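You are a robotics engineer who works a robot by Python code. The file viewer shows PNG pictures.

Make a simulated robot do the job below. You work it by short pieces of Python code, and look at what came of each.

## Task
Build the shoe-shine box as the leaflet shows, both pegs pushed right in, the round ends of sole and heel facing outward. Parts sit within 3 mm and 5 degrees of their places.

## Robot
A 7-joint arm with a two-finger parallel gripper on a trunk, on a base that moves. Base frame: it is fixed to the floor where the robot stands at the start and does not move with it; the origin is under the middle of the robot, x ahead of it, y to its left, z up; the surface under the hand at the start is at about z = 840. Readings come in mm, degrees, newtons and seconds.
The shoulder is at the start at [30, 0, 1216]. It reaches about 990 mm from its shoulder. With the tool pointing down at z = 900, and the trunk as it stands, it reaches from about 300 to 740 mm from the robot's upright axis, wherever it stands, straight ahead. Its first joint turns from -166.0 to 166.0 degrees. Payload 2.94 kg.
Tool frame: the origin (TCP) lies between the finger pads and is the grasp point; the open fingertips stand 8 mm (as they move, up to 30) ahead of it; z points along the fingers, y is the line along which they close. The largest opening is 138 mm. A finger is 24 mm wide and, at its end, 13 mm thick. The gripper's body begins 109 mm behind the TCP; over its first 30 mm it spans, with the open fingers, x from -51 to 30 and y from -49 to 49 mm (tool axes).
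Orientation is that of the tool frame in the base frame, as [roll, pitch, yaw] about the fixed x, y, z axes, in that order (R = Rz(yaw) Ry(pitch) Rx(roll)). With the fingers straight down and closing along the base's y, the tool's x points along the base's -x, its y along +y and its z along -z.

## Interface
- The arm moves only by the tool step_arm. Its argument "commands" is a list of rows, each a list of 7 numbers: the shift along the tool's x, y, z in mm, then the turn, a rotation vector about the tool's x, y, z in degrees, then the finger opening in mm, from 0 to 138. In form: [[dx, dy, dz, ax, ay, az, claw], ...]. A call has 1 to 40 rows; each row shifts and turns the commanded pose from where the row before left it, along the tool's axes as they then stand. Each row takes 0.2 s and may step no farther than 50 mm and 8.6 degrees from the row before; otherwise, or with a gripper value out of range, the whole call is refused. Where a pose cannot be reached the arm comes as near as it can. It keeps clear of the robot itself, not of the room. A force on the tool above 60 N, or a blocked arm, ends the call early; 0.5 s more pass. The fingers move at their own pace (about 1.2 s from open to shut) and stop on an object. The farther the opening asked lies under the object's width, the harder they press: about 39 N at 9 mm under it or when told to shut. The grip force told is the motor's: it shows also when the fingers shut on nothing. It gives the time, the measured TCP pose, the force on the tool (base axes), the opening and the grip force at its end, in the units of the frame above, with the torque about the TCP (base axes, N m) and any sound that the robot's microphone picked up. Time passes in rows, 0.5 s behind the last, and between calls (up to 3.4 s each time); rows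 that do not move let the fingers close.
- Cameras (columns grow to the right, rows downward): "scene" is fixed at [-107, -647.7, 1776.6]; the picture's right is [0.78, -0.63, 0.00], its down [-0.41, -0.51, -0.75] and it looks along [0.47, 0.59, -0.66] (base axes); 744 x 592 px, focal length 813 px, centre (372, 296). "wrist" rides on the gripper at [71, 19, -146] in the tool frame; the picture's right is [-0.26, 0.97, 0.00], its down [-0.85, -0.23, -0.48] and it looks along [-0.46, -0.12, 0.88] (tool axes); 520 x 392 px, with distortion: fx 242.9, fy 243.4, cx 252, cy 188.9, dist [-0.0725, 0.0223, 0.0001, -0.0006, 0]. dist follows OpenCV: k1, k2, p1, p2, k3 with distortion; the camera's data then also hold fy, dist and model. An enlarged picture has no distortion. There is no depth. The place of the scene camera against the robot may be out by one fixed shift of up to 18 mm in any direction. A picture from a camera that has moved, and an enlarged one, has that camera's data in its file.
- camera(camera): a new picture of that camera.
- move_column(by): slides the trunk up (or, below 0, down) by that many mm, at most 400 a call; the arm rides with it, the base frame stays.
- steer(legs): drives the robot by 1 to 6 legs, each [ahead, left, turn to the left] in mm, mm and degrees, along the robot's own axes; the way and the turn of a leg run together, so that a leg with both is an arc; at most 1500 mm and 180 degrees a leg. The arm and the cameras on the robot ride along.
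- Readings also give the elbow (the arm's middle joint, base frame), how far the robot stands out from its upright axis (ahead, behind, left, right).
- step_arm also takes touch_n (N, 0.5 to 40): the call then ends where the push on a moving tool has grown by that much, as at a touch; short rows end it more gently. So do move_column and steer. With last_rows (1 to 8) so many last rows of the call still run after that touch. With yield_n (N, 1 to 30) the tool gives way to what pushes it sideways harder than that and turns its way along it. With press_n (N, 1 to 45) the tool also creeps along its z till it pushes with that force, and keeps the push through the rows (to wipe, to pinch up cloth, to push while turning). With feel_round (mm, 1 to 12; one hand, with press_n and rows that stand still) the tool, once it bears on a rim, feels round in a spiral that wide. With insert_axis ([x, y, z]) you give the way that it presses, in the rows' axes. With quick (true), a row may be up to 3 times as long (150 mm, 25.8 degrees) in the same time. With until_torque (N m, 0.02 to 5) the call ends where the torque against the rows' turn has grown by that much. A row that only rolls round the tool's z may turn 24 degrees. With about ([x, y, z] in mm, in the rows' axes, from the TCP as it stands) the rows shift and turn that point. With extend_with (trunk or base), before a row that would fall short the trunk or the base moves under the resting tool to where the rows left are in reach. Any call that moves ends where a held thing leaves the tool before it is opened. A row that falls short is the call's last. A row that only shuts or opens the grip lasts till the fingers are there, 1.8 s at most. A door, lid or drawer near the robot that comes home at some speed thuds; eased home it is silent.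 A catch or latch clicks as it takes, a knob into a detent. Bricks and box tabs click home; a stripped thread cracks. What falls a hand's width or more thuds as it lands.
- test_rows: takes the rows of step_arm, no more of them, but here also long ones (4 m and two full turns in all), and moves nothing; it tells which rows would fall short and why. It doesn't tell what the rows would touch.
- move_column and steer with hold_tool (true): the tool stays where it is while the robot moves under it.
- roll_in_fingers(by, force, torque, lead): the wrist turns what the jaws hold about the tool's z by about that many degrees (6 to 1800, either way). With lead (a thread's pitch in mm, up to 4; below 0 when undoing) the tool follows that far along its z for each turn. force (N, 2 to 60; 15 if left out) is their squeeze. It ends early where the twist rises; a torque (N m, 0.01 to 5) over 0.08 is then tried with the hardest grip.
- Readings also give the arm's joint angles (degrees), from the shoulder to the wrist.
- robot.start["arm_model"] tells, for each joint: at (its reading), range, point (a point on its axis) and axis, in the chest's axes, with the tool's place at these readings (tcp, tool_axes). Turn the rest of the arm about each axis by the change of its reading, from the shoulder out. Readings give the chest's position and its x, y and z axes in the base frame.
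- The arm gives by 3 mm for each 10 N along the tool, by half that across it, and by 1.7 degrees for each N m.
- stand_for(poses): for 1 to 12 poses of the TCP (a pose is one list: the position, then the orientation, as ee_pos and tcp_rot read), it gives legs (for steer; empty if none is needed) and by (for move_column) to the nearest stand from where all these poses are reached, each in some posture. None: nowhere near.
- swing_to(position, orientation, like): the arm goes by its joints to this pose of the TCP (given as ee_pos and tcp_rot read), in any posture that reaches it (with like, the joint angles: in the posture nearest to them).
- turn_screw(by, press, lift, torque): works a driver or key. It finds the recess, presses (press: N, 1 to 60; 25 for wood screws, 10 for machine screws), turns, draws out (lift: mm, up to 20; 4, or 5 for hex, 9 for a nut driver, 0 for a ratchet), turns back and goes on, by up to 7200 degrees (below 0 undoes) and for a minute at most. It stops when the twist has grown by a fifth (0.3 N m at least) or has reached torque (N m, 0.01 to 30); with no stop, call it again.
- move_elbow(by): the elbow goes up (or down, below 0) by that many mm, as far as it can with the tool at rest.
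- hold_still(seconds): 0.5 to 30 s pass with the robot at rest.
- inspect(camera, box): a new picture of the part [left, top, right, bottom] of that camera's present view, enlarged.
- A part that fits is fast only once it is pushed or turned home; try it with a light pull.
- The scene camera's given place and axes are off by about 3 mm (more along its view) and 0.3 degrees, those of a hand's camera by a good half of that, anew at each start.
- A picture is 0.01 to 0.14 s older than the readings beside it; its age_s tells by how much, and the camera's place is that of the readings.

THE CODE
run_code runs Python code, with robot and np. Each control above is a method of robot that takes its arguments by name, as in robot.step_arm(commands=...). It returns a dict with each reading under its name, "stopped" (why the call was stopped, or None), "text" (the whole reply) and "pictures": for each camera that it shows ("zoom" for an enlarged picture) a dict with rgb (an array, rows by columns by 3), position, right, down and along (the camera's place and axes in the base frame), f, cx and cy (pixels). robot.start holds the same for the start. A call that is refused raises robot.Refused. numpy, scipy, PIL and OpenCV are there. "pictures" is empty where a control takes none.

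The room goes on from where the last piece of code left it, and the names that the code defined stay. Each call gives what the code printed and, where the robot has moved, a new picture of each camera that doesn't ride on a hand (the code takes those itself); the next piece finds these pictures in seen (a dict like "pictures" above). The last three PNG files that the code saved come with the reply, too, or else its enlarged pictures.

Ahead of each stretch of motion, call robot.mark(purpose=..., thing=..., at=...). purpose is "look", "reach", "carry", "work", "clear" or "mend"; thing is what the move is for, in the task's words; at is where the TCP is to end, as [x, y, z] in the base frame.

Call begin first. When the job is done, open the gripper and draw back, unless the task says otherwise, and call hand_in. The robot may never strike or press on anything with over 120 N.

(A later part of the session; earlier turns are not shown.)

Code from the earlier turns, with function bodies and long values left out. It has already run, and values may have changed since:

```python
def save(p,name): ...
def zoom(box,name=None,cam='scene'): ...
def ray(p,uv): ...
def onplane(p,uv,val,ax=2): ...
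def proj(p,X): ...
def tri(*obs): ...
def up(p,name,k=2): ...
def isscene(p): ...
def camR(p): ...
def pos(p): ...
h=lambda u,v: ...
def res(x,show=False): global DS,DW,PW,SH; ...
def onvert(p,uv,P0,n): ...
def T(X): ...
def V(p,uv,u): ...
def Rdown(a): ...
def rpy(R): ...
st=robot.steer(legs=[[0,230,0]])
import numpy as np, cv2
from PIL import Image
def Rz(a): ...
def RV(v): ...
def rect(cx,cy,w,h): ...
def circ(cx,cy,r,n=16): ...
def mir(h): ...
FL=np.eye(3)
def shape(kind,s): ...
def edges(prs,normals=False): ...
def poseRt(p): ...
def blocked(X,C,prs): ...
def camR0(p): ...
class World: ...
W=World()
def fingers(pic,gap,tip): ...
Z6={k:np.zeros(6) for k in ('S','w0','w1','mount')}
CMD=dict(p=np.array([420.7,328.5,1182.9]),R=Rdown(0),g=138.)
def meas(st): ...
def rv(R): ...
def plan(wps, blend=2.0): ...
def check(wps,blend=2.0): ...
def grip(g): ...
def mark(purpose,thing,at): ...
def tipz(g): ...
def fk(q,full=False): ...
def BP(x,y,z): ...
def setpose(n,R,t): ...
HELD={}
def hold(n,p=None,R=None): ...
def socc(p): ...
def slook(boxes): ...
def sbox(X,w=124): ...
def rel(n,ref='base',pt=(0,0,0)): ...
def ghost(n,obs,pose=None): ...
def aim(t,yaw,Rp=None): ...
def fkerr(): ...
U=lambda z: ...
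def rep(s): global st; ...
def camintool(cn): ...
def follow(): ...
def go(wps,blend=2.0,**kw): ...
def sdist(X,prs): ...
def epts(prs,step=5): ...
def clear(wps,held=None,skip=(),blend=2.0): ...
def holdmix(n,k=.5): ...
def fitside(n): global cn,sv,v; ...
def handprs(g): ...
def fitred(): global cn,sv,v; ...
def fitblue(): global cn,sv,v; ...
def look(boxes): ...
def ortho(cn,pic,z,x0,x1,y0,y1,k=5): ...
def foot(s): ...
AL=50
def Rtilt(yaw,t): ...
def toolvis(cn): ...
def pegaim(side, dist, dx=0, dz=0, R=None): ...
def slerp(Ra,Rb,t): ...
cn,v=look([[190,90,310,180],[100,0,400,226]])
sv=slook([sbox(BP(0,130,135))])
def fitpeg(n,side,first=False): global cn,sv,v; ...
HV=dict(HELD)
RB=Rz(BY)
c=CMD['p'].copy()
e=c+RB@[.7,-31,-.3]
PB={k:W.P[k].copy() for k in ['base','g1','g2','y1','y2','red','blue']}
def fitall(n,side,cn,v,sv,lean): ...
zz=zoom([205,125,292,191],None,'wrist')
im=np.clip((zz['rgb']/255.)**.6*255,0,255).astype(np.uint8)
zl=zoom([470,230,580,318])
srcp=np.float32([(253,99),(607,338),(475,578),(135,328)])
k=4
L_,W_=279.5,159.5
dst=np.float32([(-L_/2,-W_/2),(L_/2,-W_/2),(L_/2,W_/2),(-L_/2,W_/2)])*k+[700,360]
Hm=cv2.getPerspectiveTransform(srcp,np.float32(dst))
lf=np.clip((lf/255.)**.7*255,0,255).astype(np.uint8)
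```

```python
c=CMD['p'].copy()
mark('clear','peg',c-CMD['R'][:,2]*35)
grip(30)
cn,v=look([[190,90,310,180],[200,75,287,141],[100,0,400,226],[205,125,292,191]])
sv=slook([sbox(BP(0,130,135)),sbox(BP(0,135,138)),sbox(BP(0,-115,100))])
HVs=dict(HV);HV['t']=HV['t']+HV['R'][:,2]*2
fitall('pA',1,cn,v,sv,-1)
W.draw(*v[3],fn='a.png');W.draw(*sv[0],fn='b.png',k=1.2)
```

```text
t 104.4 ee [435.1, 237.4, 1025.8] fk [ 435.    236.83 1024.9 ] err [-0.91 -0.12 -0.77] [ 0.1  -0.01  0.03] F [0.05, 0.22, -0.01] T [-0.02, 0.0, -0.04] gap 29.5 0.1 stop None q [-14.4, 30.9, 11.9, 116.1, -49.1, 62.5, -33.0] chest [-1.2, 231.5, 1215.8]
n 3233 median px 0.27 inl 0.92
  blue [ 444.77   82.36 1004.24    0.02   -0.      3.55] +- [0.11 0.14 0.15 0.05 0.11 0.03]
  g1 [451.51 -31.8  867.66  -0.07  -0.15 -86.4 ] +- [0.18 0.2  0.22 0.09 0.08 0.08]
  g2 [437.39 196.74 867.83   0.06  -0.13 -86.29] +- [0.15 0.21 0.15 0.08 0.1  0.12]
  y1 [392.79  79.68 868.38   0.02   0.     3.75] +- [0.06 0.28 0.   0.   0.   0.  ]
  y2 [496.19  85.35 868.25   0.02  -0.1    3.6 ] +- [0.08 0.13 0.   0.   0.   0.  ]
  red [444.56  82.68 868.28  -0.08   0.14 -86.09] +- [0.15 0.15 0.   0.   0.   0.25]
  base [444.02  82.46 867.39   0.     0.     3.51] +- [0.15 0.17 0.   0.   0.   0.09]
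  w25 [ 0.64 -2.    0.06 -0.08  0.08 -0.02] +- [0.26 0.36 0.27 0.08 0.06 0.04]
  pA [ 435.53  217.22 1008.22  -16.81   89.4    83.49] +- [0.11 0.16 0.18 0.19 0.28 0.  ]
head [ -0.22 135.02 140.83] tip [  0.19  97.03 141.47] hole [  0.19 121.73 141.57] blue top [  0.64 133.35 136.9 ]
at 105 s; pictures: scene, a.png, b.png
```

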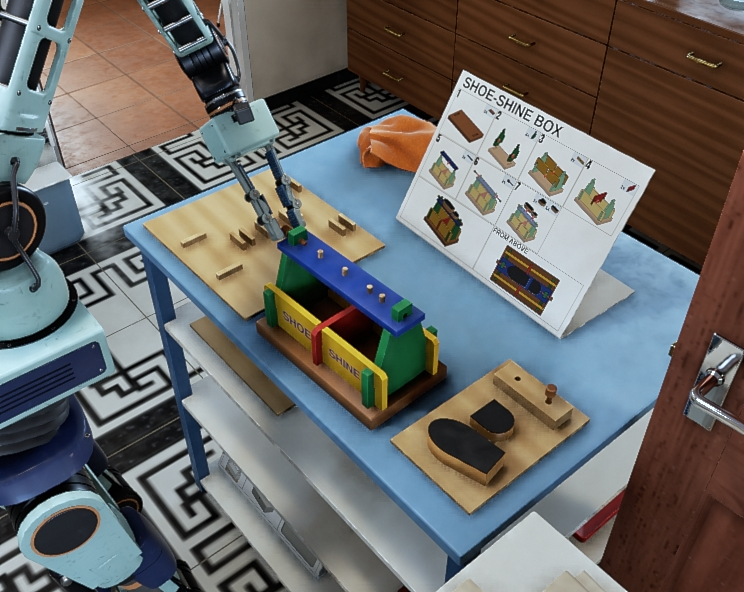

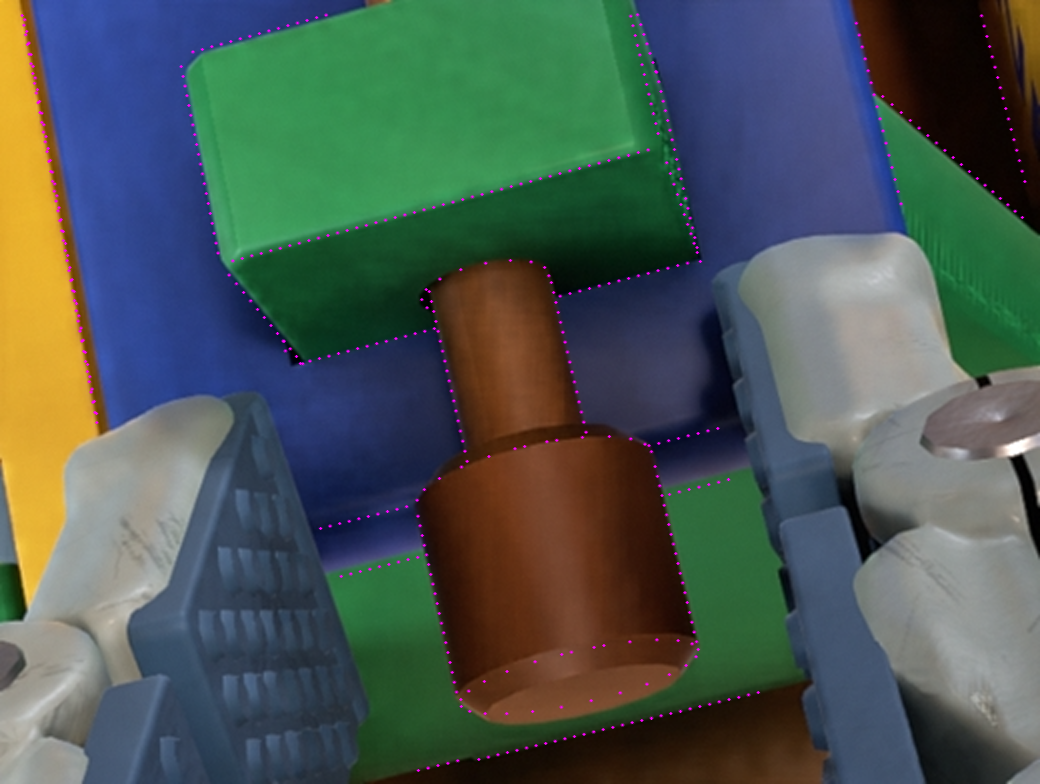

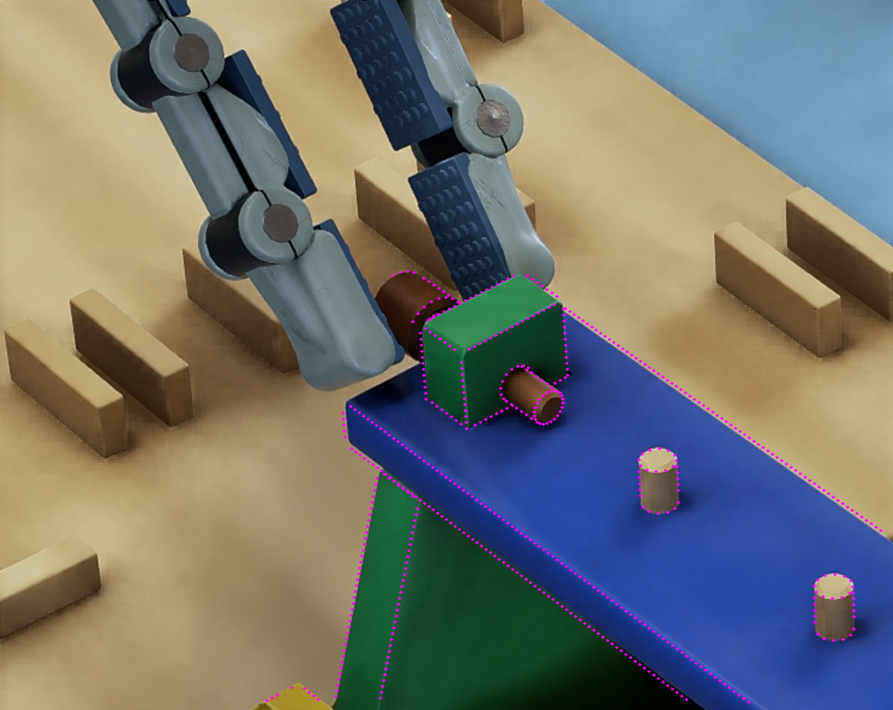

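```python
PB={k:W.P[k].copy() for k in PB};HV=dict(HVs)
Rg=Rtilt(0,AL)
off=Rtilt(10,AL).T@(np.array([574.85,-141.79,907.87])-[592.82,-138.52,888.64])
gp=W.P['pB'][:3]+U(.2)+Rg@off;print(gp)
R0=CMD['R'];c=CMD['p'].copy()
wps=[(c-R0[:,2]*22,None,None,14),(c+[12,5,70],slerp(R0,Rg,.1),None,30),(np.array([515,70,1100]),slerp(R0,Rg,.42),None,38),(np.array([548,-150,1050]),slerp(R0,Rg,.82),None,38),(gp-Rg[:,2]*45+U(12),Rg,32,34),(gp-Rg[:,2]*20,None,30,18),(gp,None,28,10)]
clear(wps)
rows,end,A=plan(wps)
sv_=dict(CMD);CMD.update(end);HELD.update(HV);HELD['n']='pB'
p1,R1=pegaim(-1,46,0,4);print(p1)
wps2=[(gp+U(38),None,None,11),(gp+[-25,15,110],slerp(Rg,R1,.3),None,36),(p1+[2,-22,22],R1,None,30),(p1,None,None,10)]
rows2,_,_=plan(wps2);CMD.update(sv_)
def coarse(poses):
    p,R=CMD['p'],CMD['R'];rr=[]
    for q,Q in poses: rr.append([float(x) for x in np.r_[R.T@(q-p),rv(R.T@Q),30]]);p,R=q,Q
    return rr
print(robot.test_rows(commands=coarse([(wps[2][0],wps[2][1]),(gp,Rg)])+rows2)['text'],len(rows2))
```

```text
[ 575.77 -198.61  908.06]
24 rows every row is in reach | 1blue 3blue 4blue 5pA 6pA 9pA 14pA 22pA 33pA 38pA 39g2 36g2 36g2 39g2 48g2 53blue 58blue 58blue 61blue 59blue 58blue 56blue 54blue 52blue 50g1 46g1 46g1 49blue 51blue 58blue 69blue 75blue 82blue 84blue 83g1 70pB 57pB 46pB 37pB 30pB 23pB 16pB 10pB 8pB 7pB 7pB 6pB 6pB 7pB
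[ 455.61 -104.65 1028.69]
every row is in reach 24
at 105 s; pictures: scene
```

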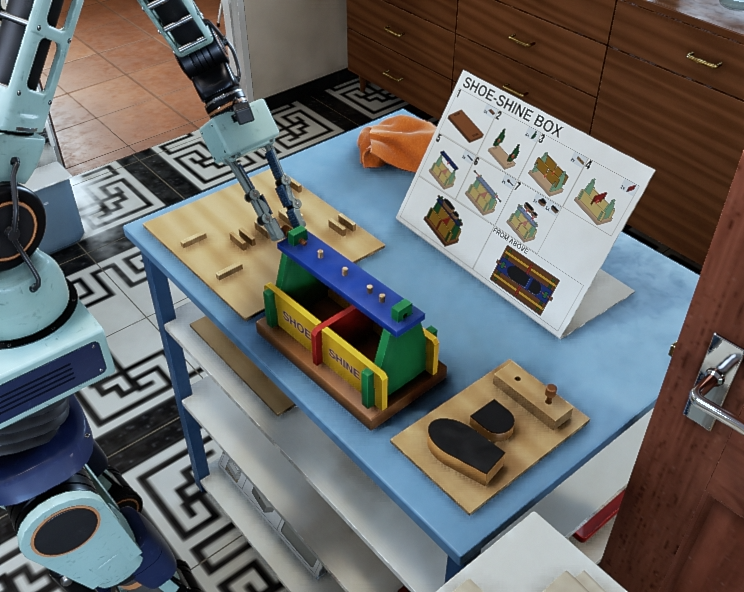

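```python
mark('reach','second peg',gp)
go(wps)
cn,v=look([[190,90,310,180],[100,20,400,246],[160,0,380,166],[205,125,292,191]])
def tightocc(v,g):
    for _,q in v: q['occ'][0][2][:4]=[([rect(0,sg*(g/2+8),24,15)],-100,28.5,FL) for sg in (1,-1)]+[([rect(0,sg*(g/2+14),34,24)],-100,5,FL) for sg in (1,-1)]
tightocc(v,28)
W.fit(v,['pB','block','tray2','heel'],{cn:[1.5,1.5,1.5,.4,.4,.4]},rngs=(3,2.5,2,1.5,1,.7),mean=Z6)
pv,Rv=toolvis(cn);print('head in tool',Rv.T@(W.P['pB'][:3]+U(7)-pv))
W.draw(*v[0],fn='a.png');print(st['elbow'])
```

```text
t 109.7 ee [576.7, -199.7, 909.2] fk [ 576.22 -199.32  908.13] err [ 0.45 -0.71  0.07] [-0.1  -0.18  0.04] F [0.0, -0.2, 0.1] T [0.02, 0.01, -0.02] gap 29.5 0.0 stop None q [81.8, 72.7, 45.6, 87.0, 27.6, 8.9, -99.3] chest [-1.2, 231.5, 1215.8]
n 950 median px 0.32 inl 0.87
  w26 [ 0.61  0.17  0.44 -0.02 -0.57 -0.01] +- [0.13 0.2  0.19 0.06 0.05 0.05]
head in tool [ 0.59  0.71 22.23]
[102.2, -114.1, 1302.5]
at 110 s; pictures: scene, a.png
```

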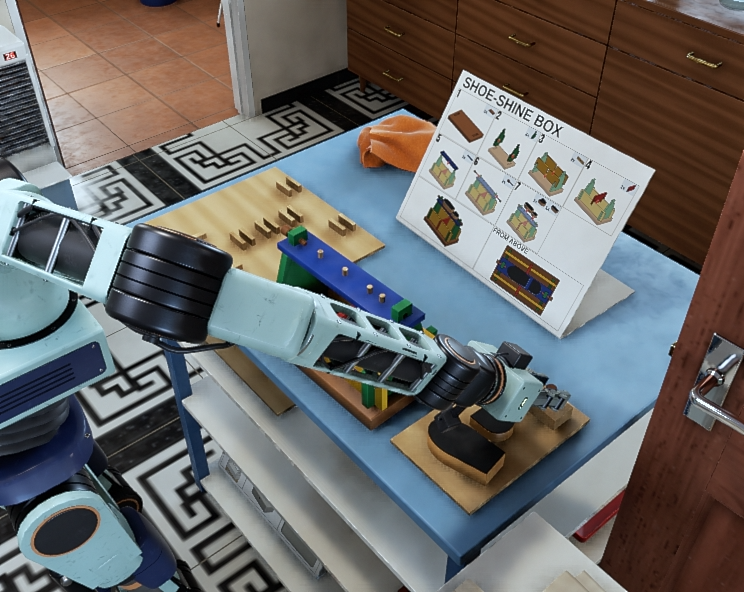

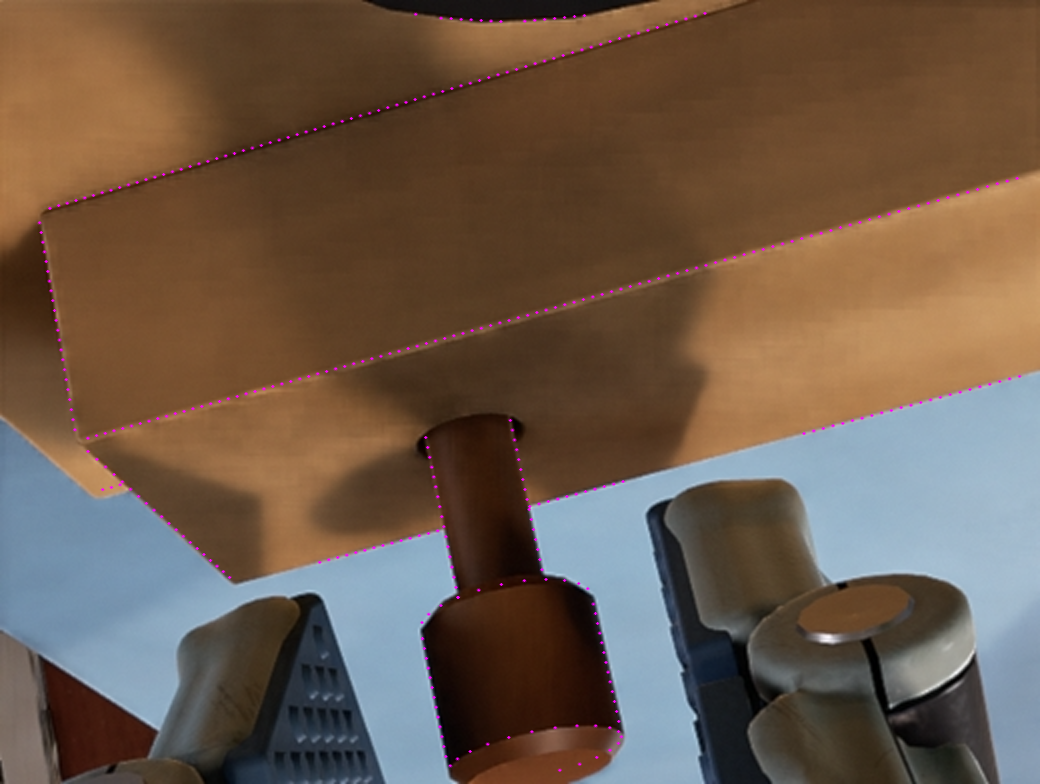

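```python
grip(0)
assert 11<st['finger_gap']<17
cn,v=look([[190,90,310,180],[100,20,400,246],[160,0,380,166],[205,125,292,191]]);tightocc(v,16)
W.P[cn]=W.P['w26'].copy()
W.fit(v,['pB','block','tray2','heel'],{cn:[1.5,1.5,1.5,.4,.4,.4],'pB':[.3,.7,.3,.7,.3,0]},rngs=(2,1.5,1,.7),mean=Z6)
pv,Rv=toolvis(cn);hold('pB',pv,Rv);print(HELD['t'],HELD['R'][:,2]);HELD['t']+=[.1,0,-1.6];HV=dict(HELD)
p1,R1=pegaim(-1,47,0,4);R0=CMD['R']
wps=[(gp+U(38),None,None,11),(gp+[-25,15,110],slerp(R0,R1,.3),None,36),(p1+[2,-18,20],R1,None,30),(p1,None,None,10)]
clear(wps,'pB',skip=('block',))
```

```text
t 110.5 ee [576.0, -199.8, 908.0] fk [ 575.21 -200.18  907.61] err [-0.56 -1.57 -0.46] [-0.31 -0.11 -0.02] F [0.03, -0.19, 0.19] T [-0.04, 0.0, 0.03] gap 15.4 39.1 stop None q [81.9, 72.7, 45.6, 87.1, 27.5, 8.7, -99.4] chest [-1.2, 231.5, 1215.8]
n 881 median px 0.31 inl 0.83
  w27 [ 1.09  1.41  0.74  0.22 -0.63  0.08] +- [0.13 0.21 0.19 0.07 0.05 0.06]
  pB [ 594.06 -198.29  888.69   -0.35   -0.19    0.  ] +- [0.28 0.09 0.15 0.31 0.3  0.  ]
[ 5.57  0.11 26.91] [-0.77  0.   -0.64]
23 rows every row is in reach | 0tray2 1tray2 3tray2 7tray2 11tray2 16tray2 21tray2 27tray2 32tray2 39tray2 45tray2 52heel 54heel 57heel 62heel 67heel 74heel 80heel 86heel 89heel 93heel 96heel 99heel 94blue 87blue 80blue 74blue 67blue 62blue 56blue 51blue 46blue 42blue 38blue 34blue 31blue 29blue 27blue 26blue 24blue 21blue 17blue 12blue 9blue 7blue 6blue 5blue
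at 111 s; pictures: scene, 295_zoom.png, 296_zoom.png, 297_zoom.png
```

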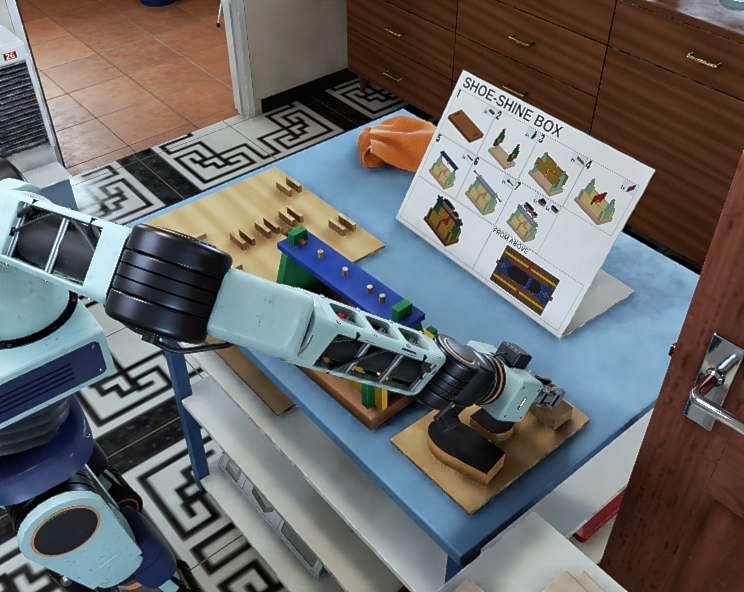

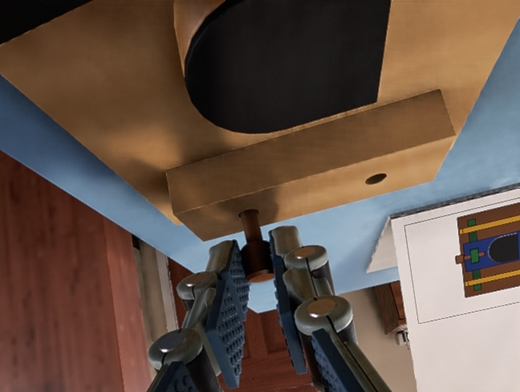

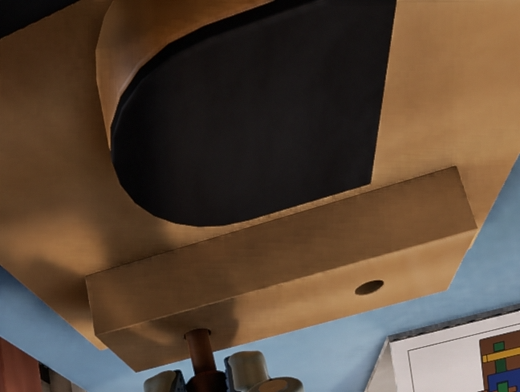

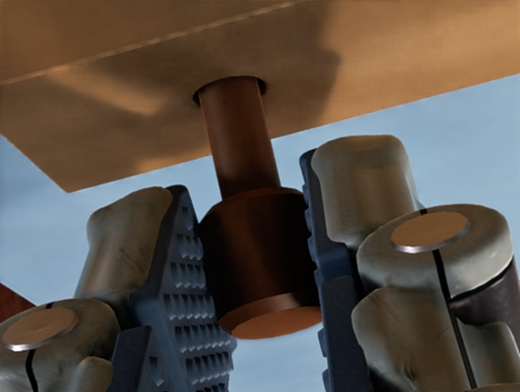

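```python
mark('carry','second peg',p1)
go(wps);follow()
fitpeg('pB',-1)
```

```text
t 115.4 ee [456.8, -106.2, 1029.0] fk [ 456.7  -105.78 1028.39] err [ 0.66 -0.07 -0.36] [-0.1  -0.11  0.19] F [-0.2, 0.1, -0.2] T [0.02, 0.02, -0.01] gap 15.4 38.8 stop None q [45.3, 63.2, -9.5, 50.8, 30.0, 100.3, 30.7] chest [-1.2, 231.5, 1215.8]
n 3858 median px 0.39 inl 0.91
  w28 [-0.04  1.56  0.36 -0.03  0.06  0.05] +- [0.08 0.14 0.14 0.04 0.02 0.02]
  pB [ 455.56  -83.97 1012.66   -0.13   89.28  -86.25] +- [0.09 0.09 0.2  0.29 0.4  0.  ]
  _peg [ 7.82 13.36  4.   38.33] +- [0.   0.   0.03 0.  ]
head [   1.31 -166.83  145.26] tip [   1.1  -128.83  144.79] hole [   0.66 -121.09  141.43] blue top [   0.83 -133.65  136.79]
at 115 s; pictures: scene, a.png, b.png
```

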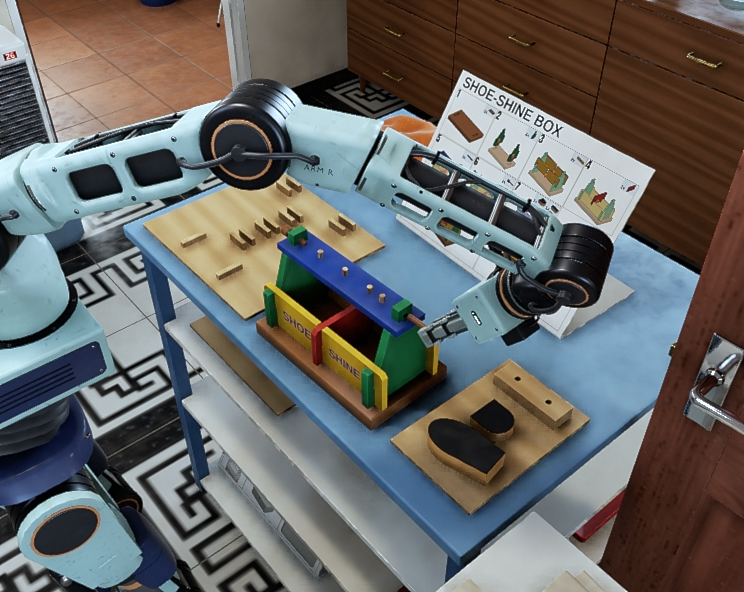

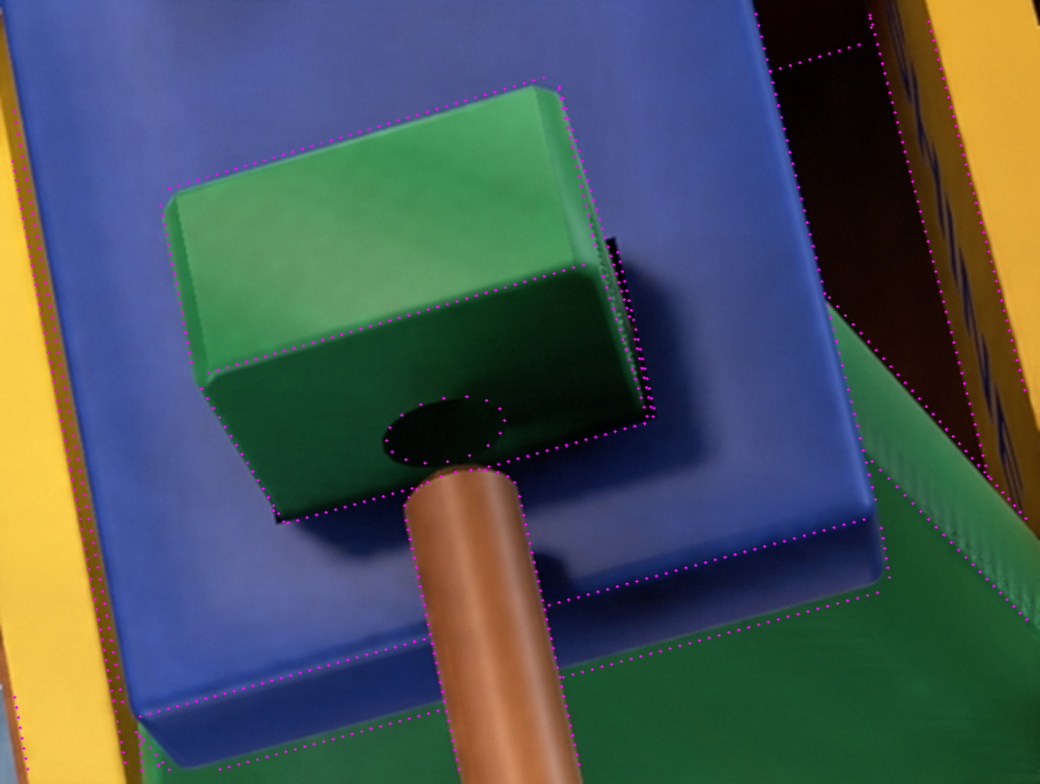

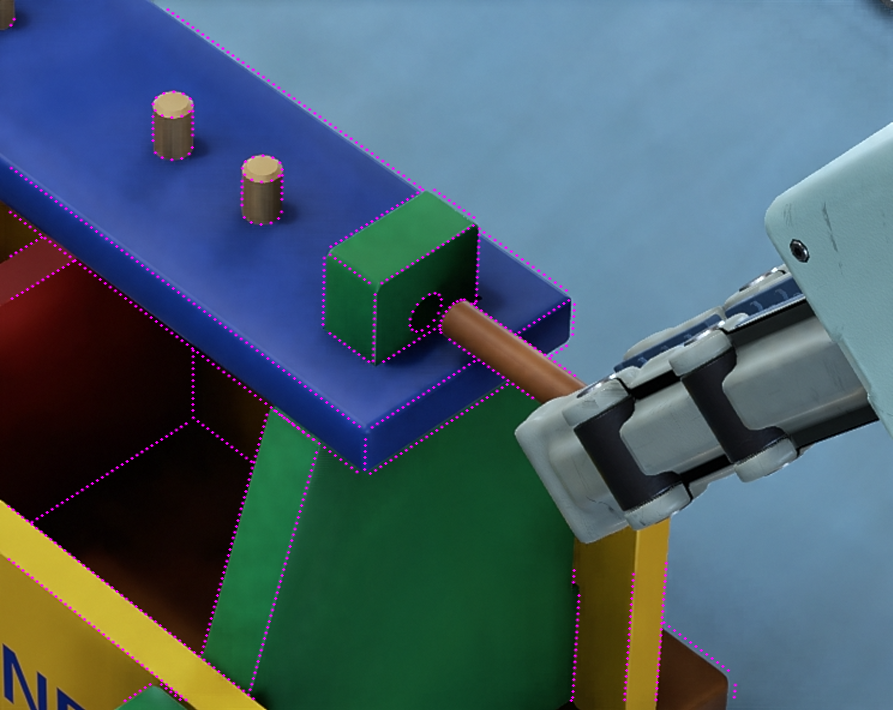

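```python
pv,Rv=toolvis(cn);hold('pB',pv,Rv);HV=dict(HELD)
d=np.array([.66,-123.8,141.5])-rel('pB',pt=(0,0,-38))
mark('carry','second peg',CMD['p']+RB@d)
go([(CMD['p']+RB@d,None,None,3)],blend=.5,touch_n=4)
fitpeg('pB',-1)
d=np.array([.66,-123.8,141.45])-rel('pB',pt=(0,0,-38));print(d)
assert abs(d[0])<1.2 and abs(d[2])<1.2
L=-135.0-rel('pB')[1]+1.2
c=CMD['p'].copy();e=c+RB@[d[0]-.1,L,d[2]-.3]
mark('work','second peg',e)
go([(c+RB@[d[0],1.8,d[2]],None,None,1.9),(c+RB@[d[0],7,d[2]],None,None,1.8),(e-RB@[0,5,0],None,None,3),(e,None,None,1.5)],blend=.3,touch_n=5)
def pegcheck(n,side,lean,init):
    global cn,v,sv
    cn,v=look([[190,90,310,180],[200,75,287,141],[100,0,400,226],[205,125,292,191]]);tightocc(v,st['finger_gap'])
    sv=slook([sbox(BP(0,130*side,135)),sbox(BP(0,135*side,138)),sbox(BP(0,-115*side,100))])
    W.P[cn]=W.P[init].copy()
    fitall(n,side,cn,v,sv,lean)
    W.draw(*v[3],fn='a.png');W.draw(*sv[0],fn='b.png',k=1.2)
pegcheck('pB',-1,1.2,cn)
```

```text
t 116.4 ee [455.8, -101.9, 1026.5] fk [ 455.64 -102.05 1024.68] err [ 0.36 -1.34 -0.78] [-0.21 -0.09  0.19] F [-1.0, -0.6, -0.7] T [-0.01, -0.01, 0.0] gap 15.4 39.1 stop None q [45.0, 62.6, -9.5, 52.6, 29.9, 99.1, 30.3] chest [-1.2, 231.5, 1215.8]
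n 3786 median px 0.38 inl 0.91
  w29 [-0.06  1.79  0.51  0.04 -0.01  0.09] +- [0.08 0.13 0.14 0.04 0.02 0.02]
  pB [ 454.63  -79.68 1008.77   -0.08   89.14  -86.16] +- [0.09 0.09 0.21 0.28 0.4  0.  ]
  _peg [ 7.82 13.36  4.02 38.33] +- [0.   0.   0.03 0.  ]
head [   0.65 -162.49  141.38] tip [   0.4  -124.5   140.81] hole [   0.66 -121.09  141.43] blue top [   0.83 -133.65  136.79]
[0.26 0.7  0.64]
t 119.5 ee [455.6, -72.7, 1028.1] fk [ 454.55  -73.   1025.58] err [ 0.87 -0.93 -0.23] [-0.22 -0.05  0.27] F [-1.3, -0.4, -1.0] T [-0.02, -0.04, 0.01] gap 15.4 38.9 stop None q [42.8, 58.0, -9.3, 61.7, 30.0, 94.6, 29.6] chest [-1.2, 231.5, 1215.8]
n 3005 median px 0.4 inl 0.87
  blue [ 444.13   82.56 1005.15   -0.16    0.28    3.45] +- [0.09 0.13 0.13 0.05 0.11 0.04]
  g1 [451.36 -31.73 868.     0.04  -0.43 -86.45] +- [0.15 0.17 0.16 0.07 0.08 0.08]
  g2 [437.38 197.02 867.94  -0.03  -0.17 -86.39] +- [0.2  0.36 0.27 0.12 0.18 0.17]
  y1 [392.75  79.96 868.38   0.02   0.     3.75] +- [0.06 0.38 0.   0.   0.   0.  ]
  y2 [495.95  85.84 868.25   0.02  -0.1    3.6 ] +- [0.08 0.12 0.   0.   0.   0.  ]
  red [444.57  83.35 868.28  -0.08   0.14 -86.13] +- [0.17 0.17 0.   0.   0.   0.26]
  base [443.85  82.68 867.39   0.     0.     3.49] +- [0.18 0.45 0.   0.   0.   0.09]
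  w30 [-1.65  0.9  -1.46  0.36 -0.24 -0.  ] +- [0.26 0.3  0.26 0.09 0.06 0.05]
  pB [ 452.99  -51.36 1010.18   -0.04   88.63  -86.19] +- [0.13 0.2  0.38 0.33 0.38 0.  ]
head [   0.96 -134.35  142.78] tip [  0.73 -96.36 141.87] hole [   0.45 -120.54  141.81] blue top [   0.18 -133.64  138.13]
at 120 s; pictures: scene, a.png, b.png
```

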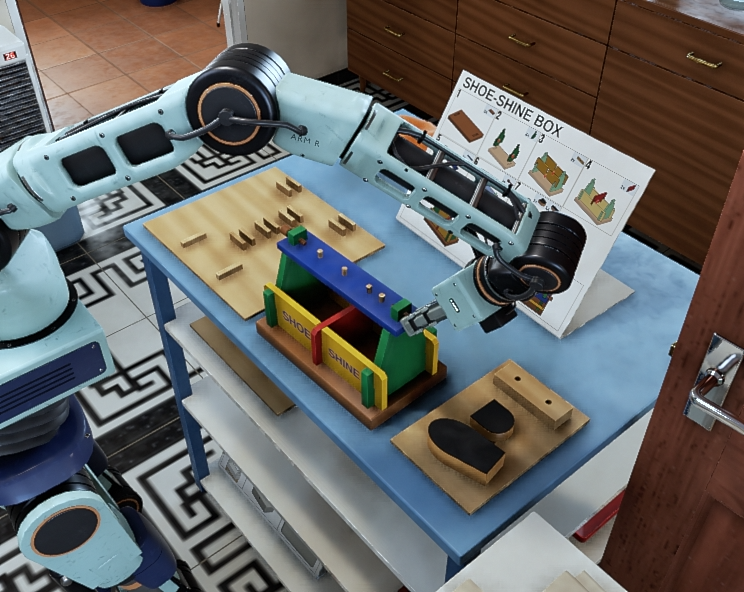

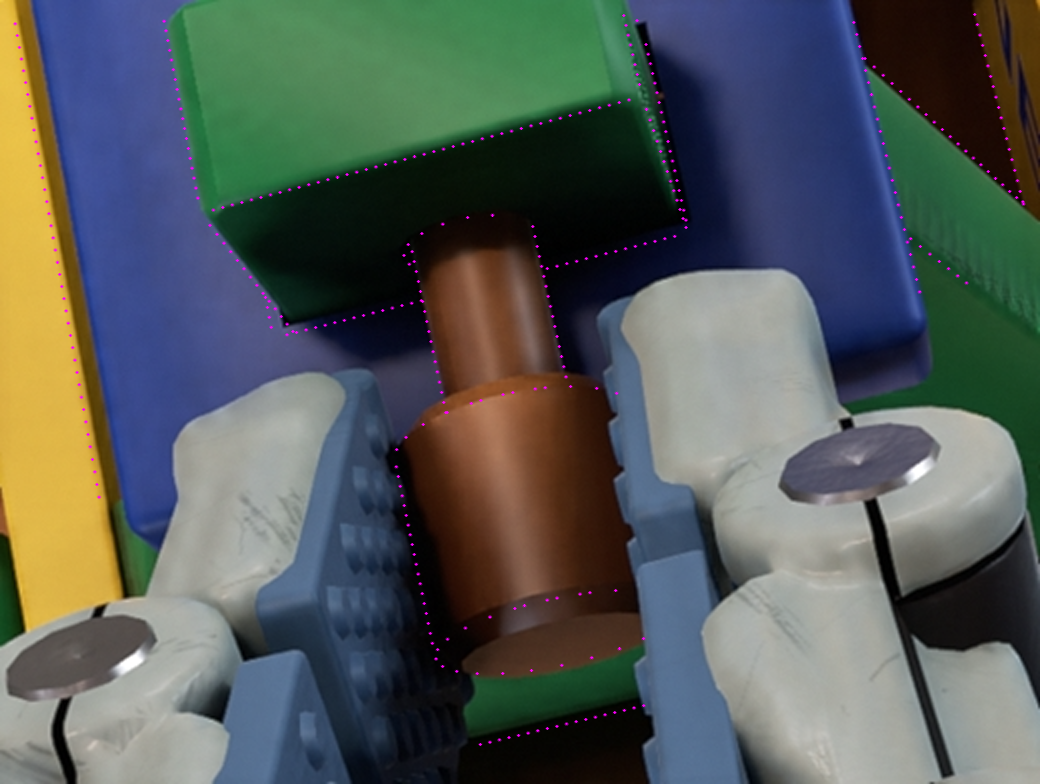

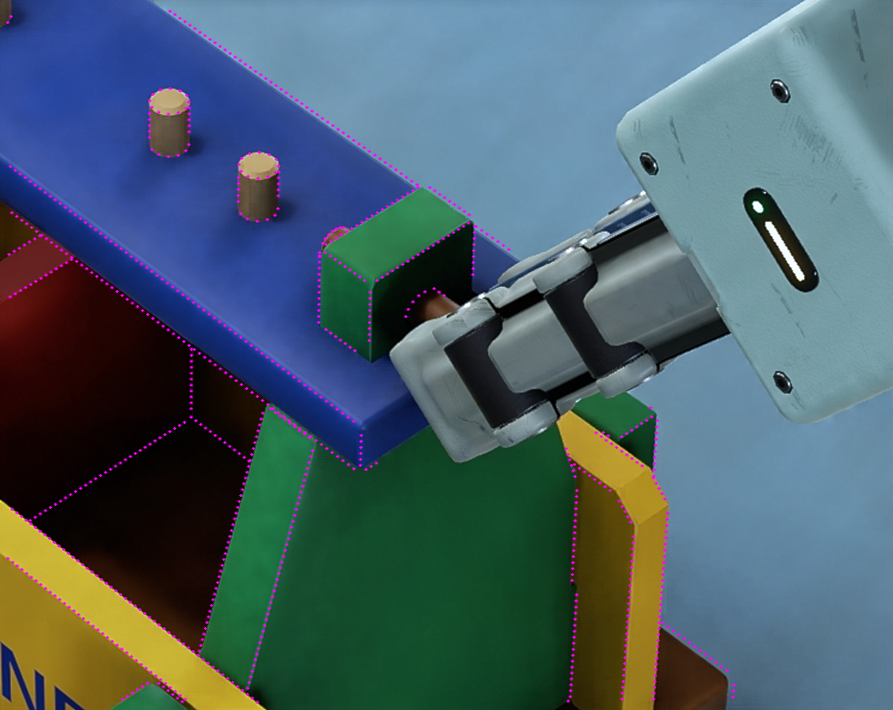

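```python
c=CMD['p'].copy();R0=CMD['R']
mark('clear','second peg',c-R0[:,2]*30)
grip(30)
pegcheck('pB',-1,.2,'w29')
def PP(n,x,y,z): R,t=poseRt(W.P[n]);return t+R@np.array([x,y,z],float)
Rg=Rdown(W.P['heel'][5]-270);gp=PP('heel',0,18,0);gp[2]=882
wps=[(c-R0[:,2]*24,None,None,14),(np.array([490,-140,1020]),slerp(R0,Rg,.6),50,30),(gp+U(65),Rg,57,30),(gp+U(30),None,57,16)]
clear(wps+[(gp,None,57,8)])
```

```text
t 120.3 ee [455.7, -72.7, 1028.1] fk [ 454.98  -73.4  1025.9 ] err [ 1.3  -1.33  0.1 ] [-0.3  -0.11  0.28] F [0.2, -0.26, -0.03] T [0.01, 0.01, 0.03] gap 29.5 0.1 stop None q [42.8, 58.0, -9.3, 61.6, 30.0, 94.6, 29.6] chest [-1.2, 231.5, 1215.8]
n 3088 median px 0.42 inl 0.86
  blue [ 444.16   82.14 1005.12   -0.2     0.31    3.41] +- [0.09 0.13 0.13 0.05 0.11 0.04]
  g1 [451.34 -31.59 867.83   0.11  -0.09 -86.5 ] +- [0.15 0.17 0.16 0.07 0.08 0.08]
  g2 [437.37 197.   867.94  -0.01  -0.04 -86.37] +- [0.2  0.37 0.27 0.12 0.18 0.17]
  y1 [392.72  79.96 868.38   0.02   0.     3.75] +- [0.06 0.38 0.   0.   0.   0.  ]
  y2 [496.1   85.99 868.25   0.02  -0.1    3.6 ] +- [0.08 0.12 0.   0.   0.   0.  ]
  red [444.54  83.25 868.28  -0.08   0.14 -86.1 ] +- [0.16 0.17 0.   0.   0.   0.26]
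  base [443.96  82.97 867.39   0.     0.     3.5 ] +- [0.17 0.22 0.   0.   0.   0.09]
  w31 [-2.02  1.01 -1.03  0.28 -0.25  0.02] +- [0.26 0.3  0.23 0.08 0.06 0.04]
  pB [ 452.19  -52.32 1009.47    0.05   89.37  -86.11] +- [0.12 0.18 0.38 0.26 0.43 0.  ]
head [  -0.05 -135.54  142.07] tip [ -0.29 -97.54 141.66] hole [   0.11 -121.51  141.59] blue top [  -0.07 -134.34  138.2 ]
16 rows every row is in reach | 0blue 1blue 3blue 7pB 7pB 8pB 9pB 10pB 17pB 27pB 37pB 47pB 56pB 63pB 69pB 71sole 59sole 49sole 38sole 30sole 22sole 15sole 8sole 4sole 2sole 2sole 2sole 2sole 2sole 2sole 2sole 1sole -0sole
at 120 s; pictures: scene, a.png, b.png
```

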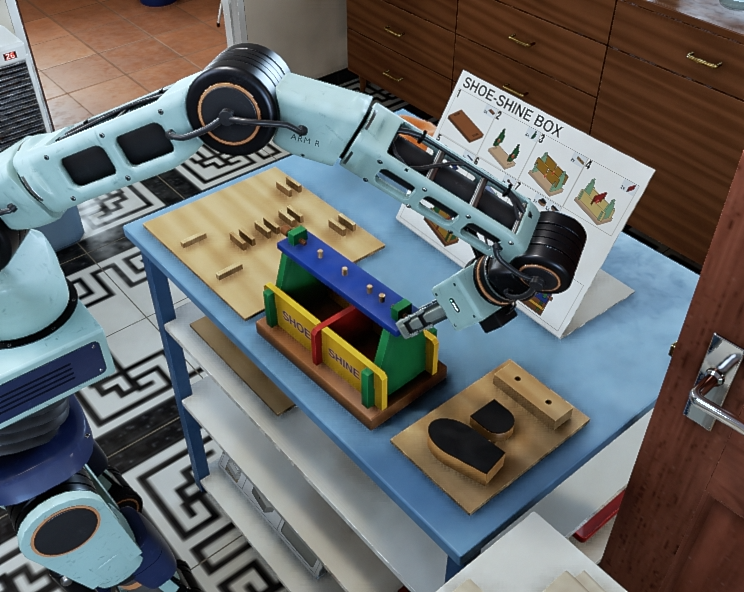

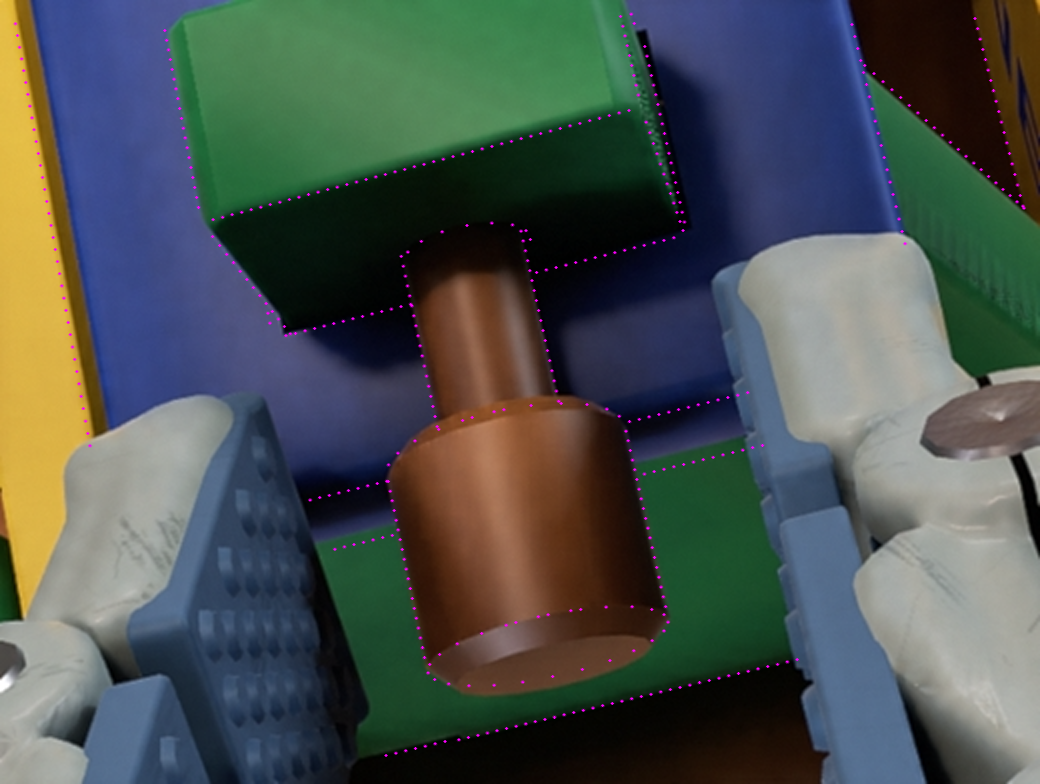

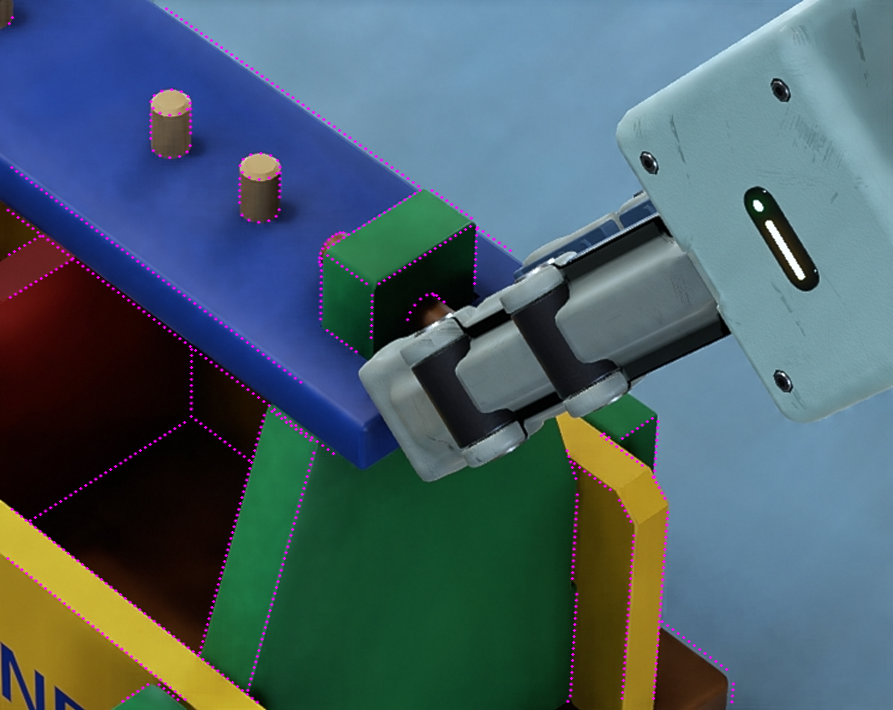

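```python
for k in PB: W.P[k]=PB[k].copy()
gp[2]=884;gp[0]+=.5
wps=[(c-R0[:,2]*24,None,None,14),(np.array([490,-140,1020]),slerp(R0,Rg,.6),50,30),(gp+U(65),Rg,56,30),(gp+U(28),None,56,16)]
mark('reach','heel',gp)
go(wps)
cn,v=look([[150,80,350,231],[30,60,250,226],[280,60,480,211]])
sv=slook([sbox(PP('heel',0,20,0))])
W.fit(v,['sole','heel','block','tray2'],{cn:[1.5,1.5,1.5,.3,.3,.3]},rngs=(3,2.5,2,1.5,1,.7),mean=Z6)
pv,Rv=toolvis(cn);print(pv,rv(Rv@CMD['R'].T),'heel in tool',Rv.T@(PP('heel',0,18,0)-pv))
W.draw(*v[0],fn='a.png');W.draw(*sv[0],fn='b.png',k=1.2)
sv=slook([sbox(BP(0,100,130)),sbox(BP(0,-100,130)),sbox(BP(0,0,130))]);W.draw(*sv[1],fn='c.png',k=1.2)
```

```text
t 123.1 ee [514.6, -161.0, 914.8] fk [ 514.35 -162.29  911.3 ] err [ 0.46 -0.06 -0.7 ] [-0.04  0.04  0.38] F [0.1, 0.2, 0.3] T [0.02, -0.04, 0.0] gap 55.6 0.1 stop None q [27.6, 60.8, -20.7, 68.8, 22.3, 54.2, 36.9] chest [-0.8, 230.2, 1217.8]
n 566 median px 0.34 inl 0.91
  w32 [ 0.06 -0.16  2.51  0.01  0.04 -0.07] +- [0.43 0.47 0.23 0.13 0.1  0.06]
[ 514.21 -162.39  913.81] [-0.02  0.08  0.31] heel in tool [ 0.2  -0.75 44.2 ]
at 123 s; pictures: scene, a.png, b.png, c.png
```

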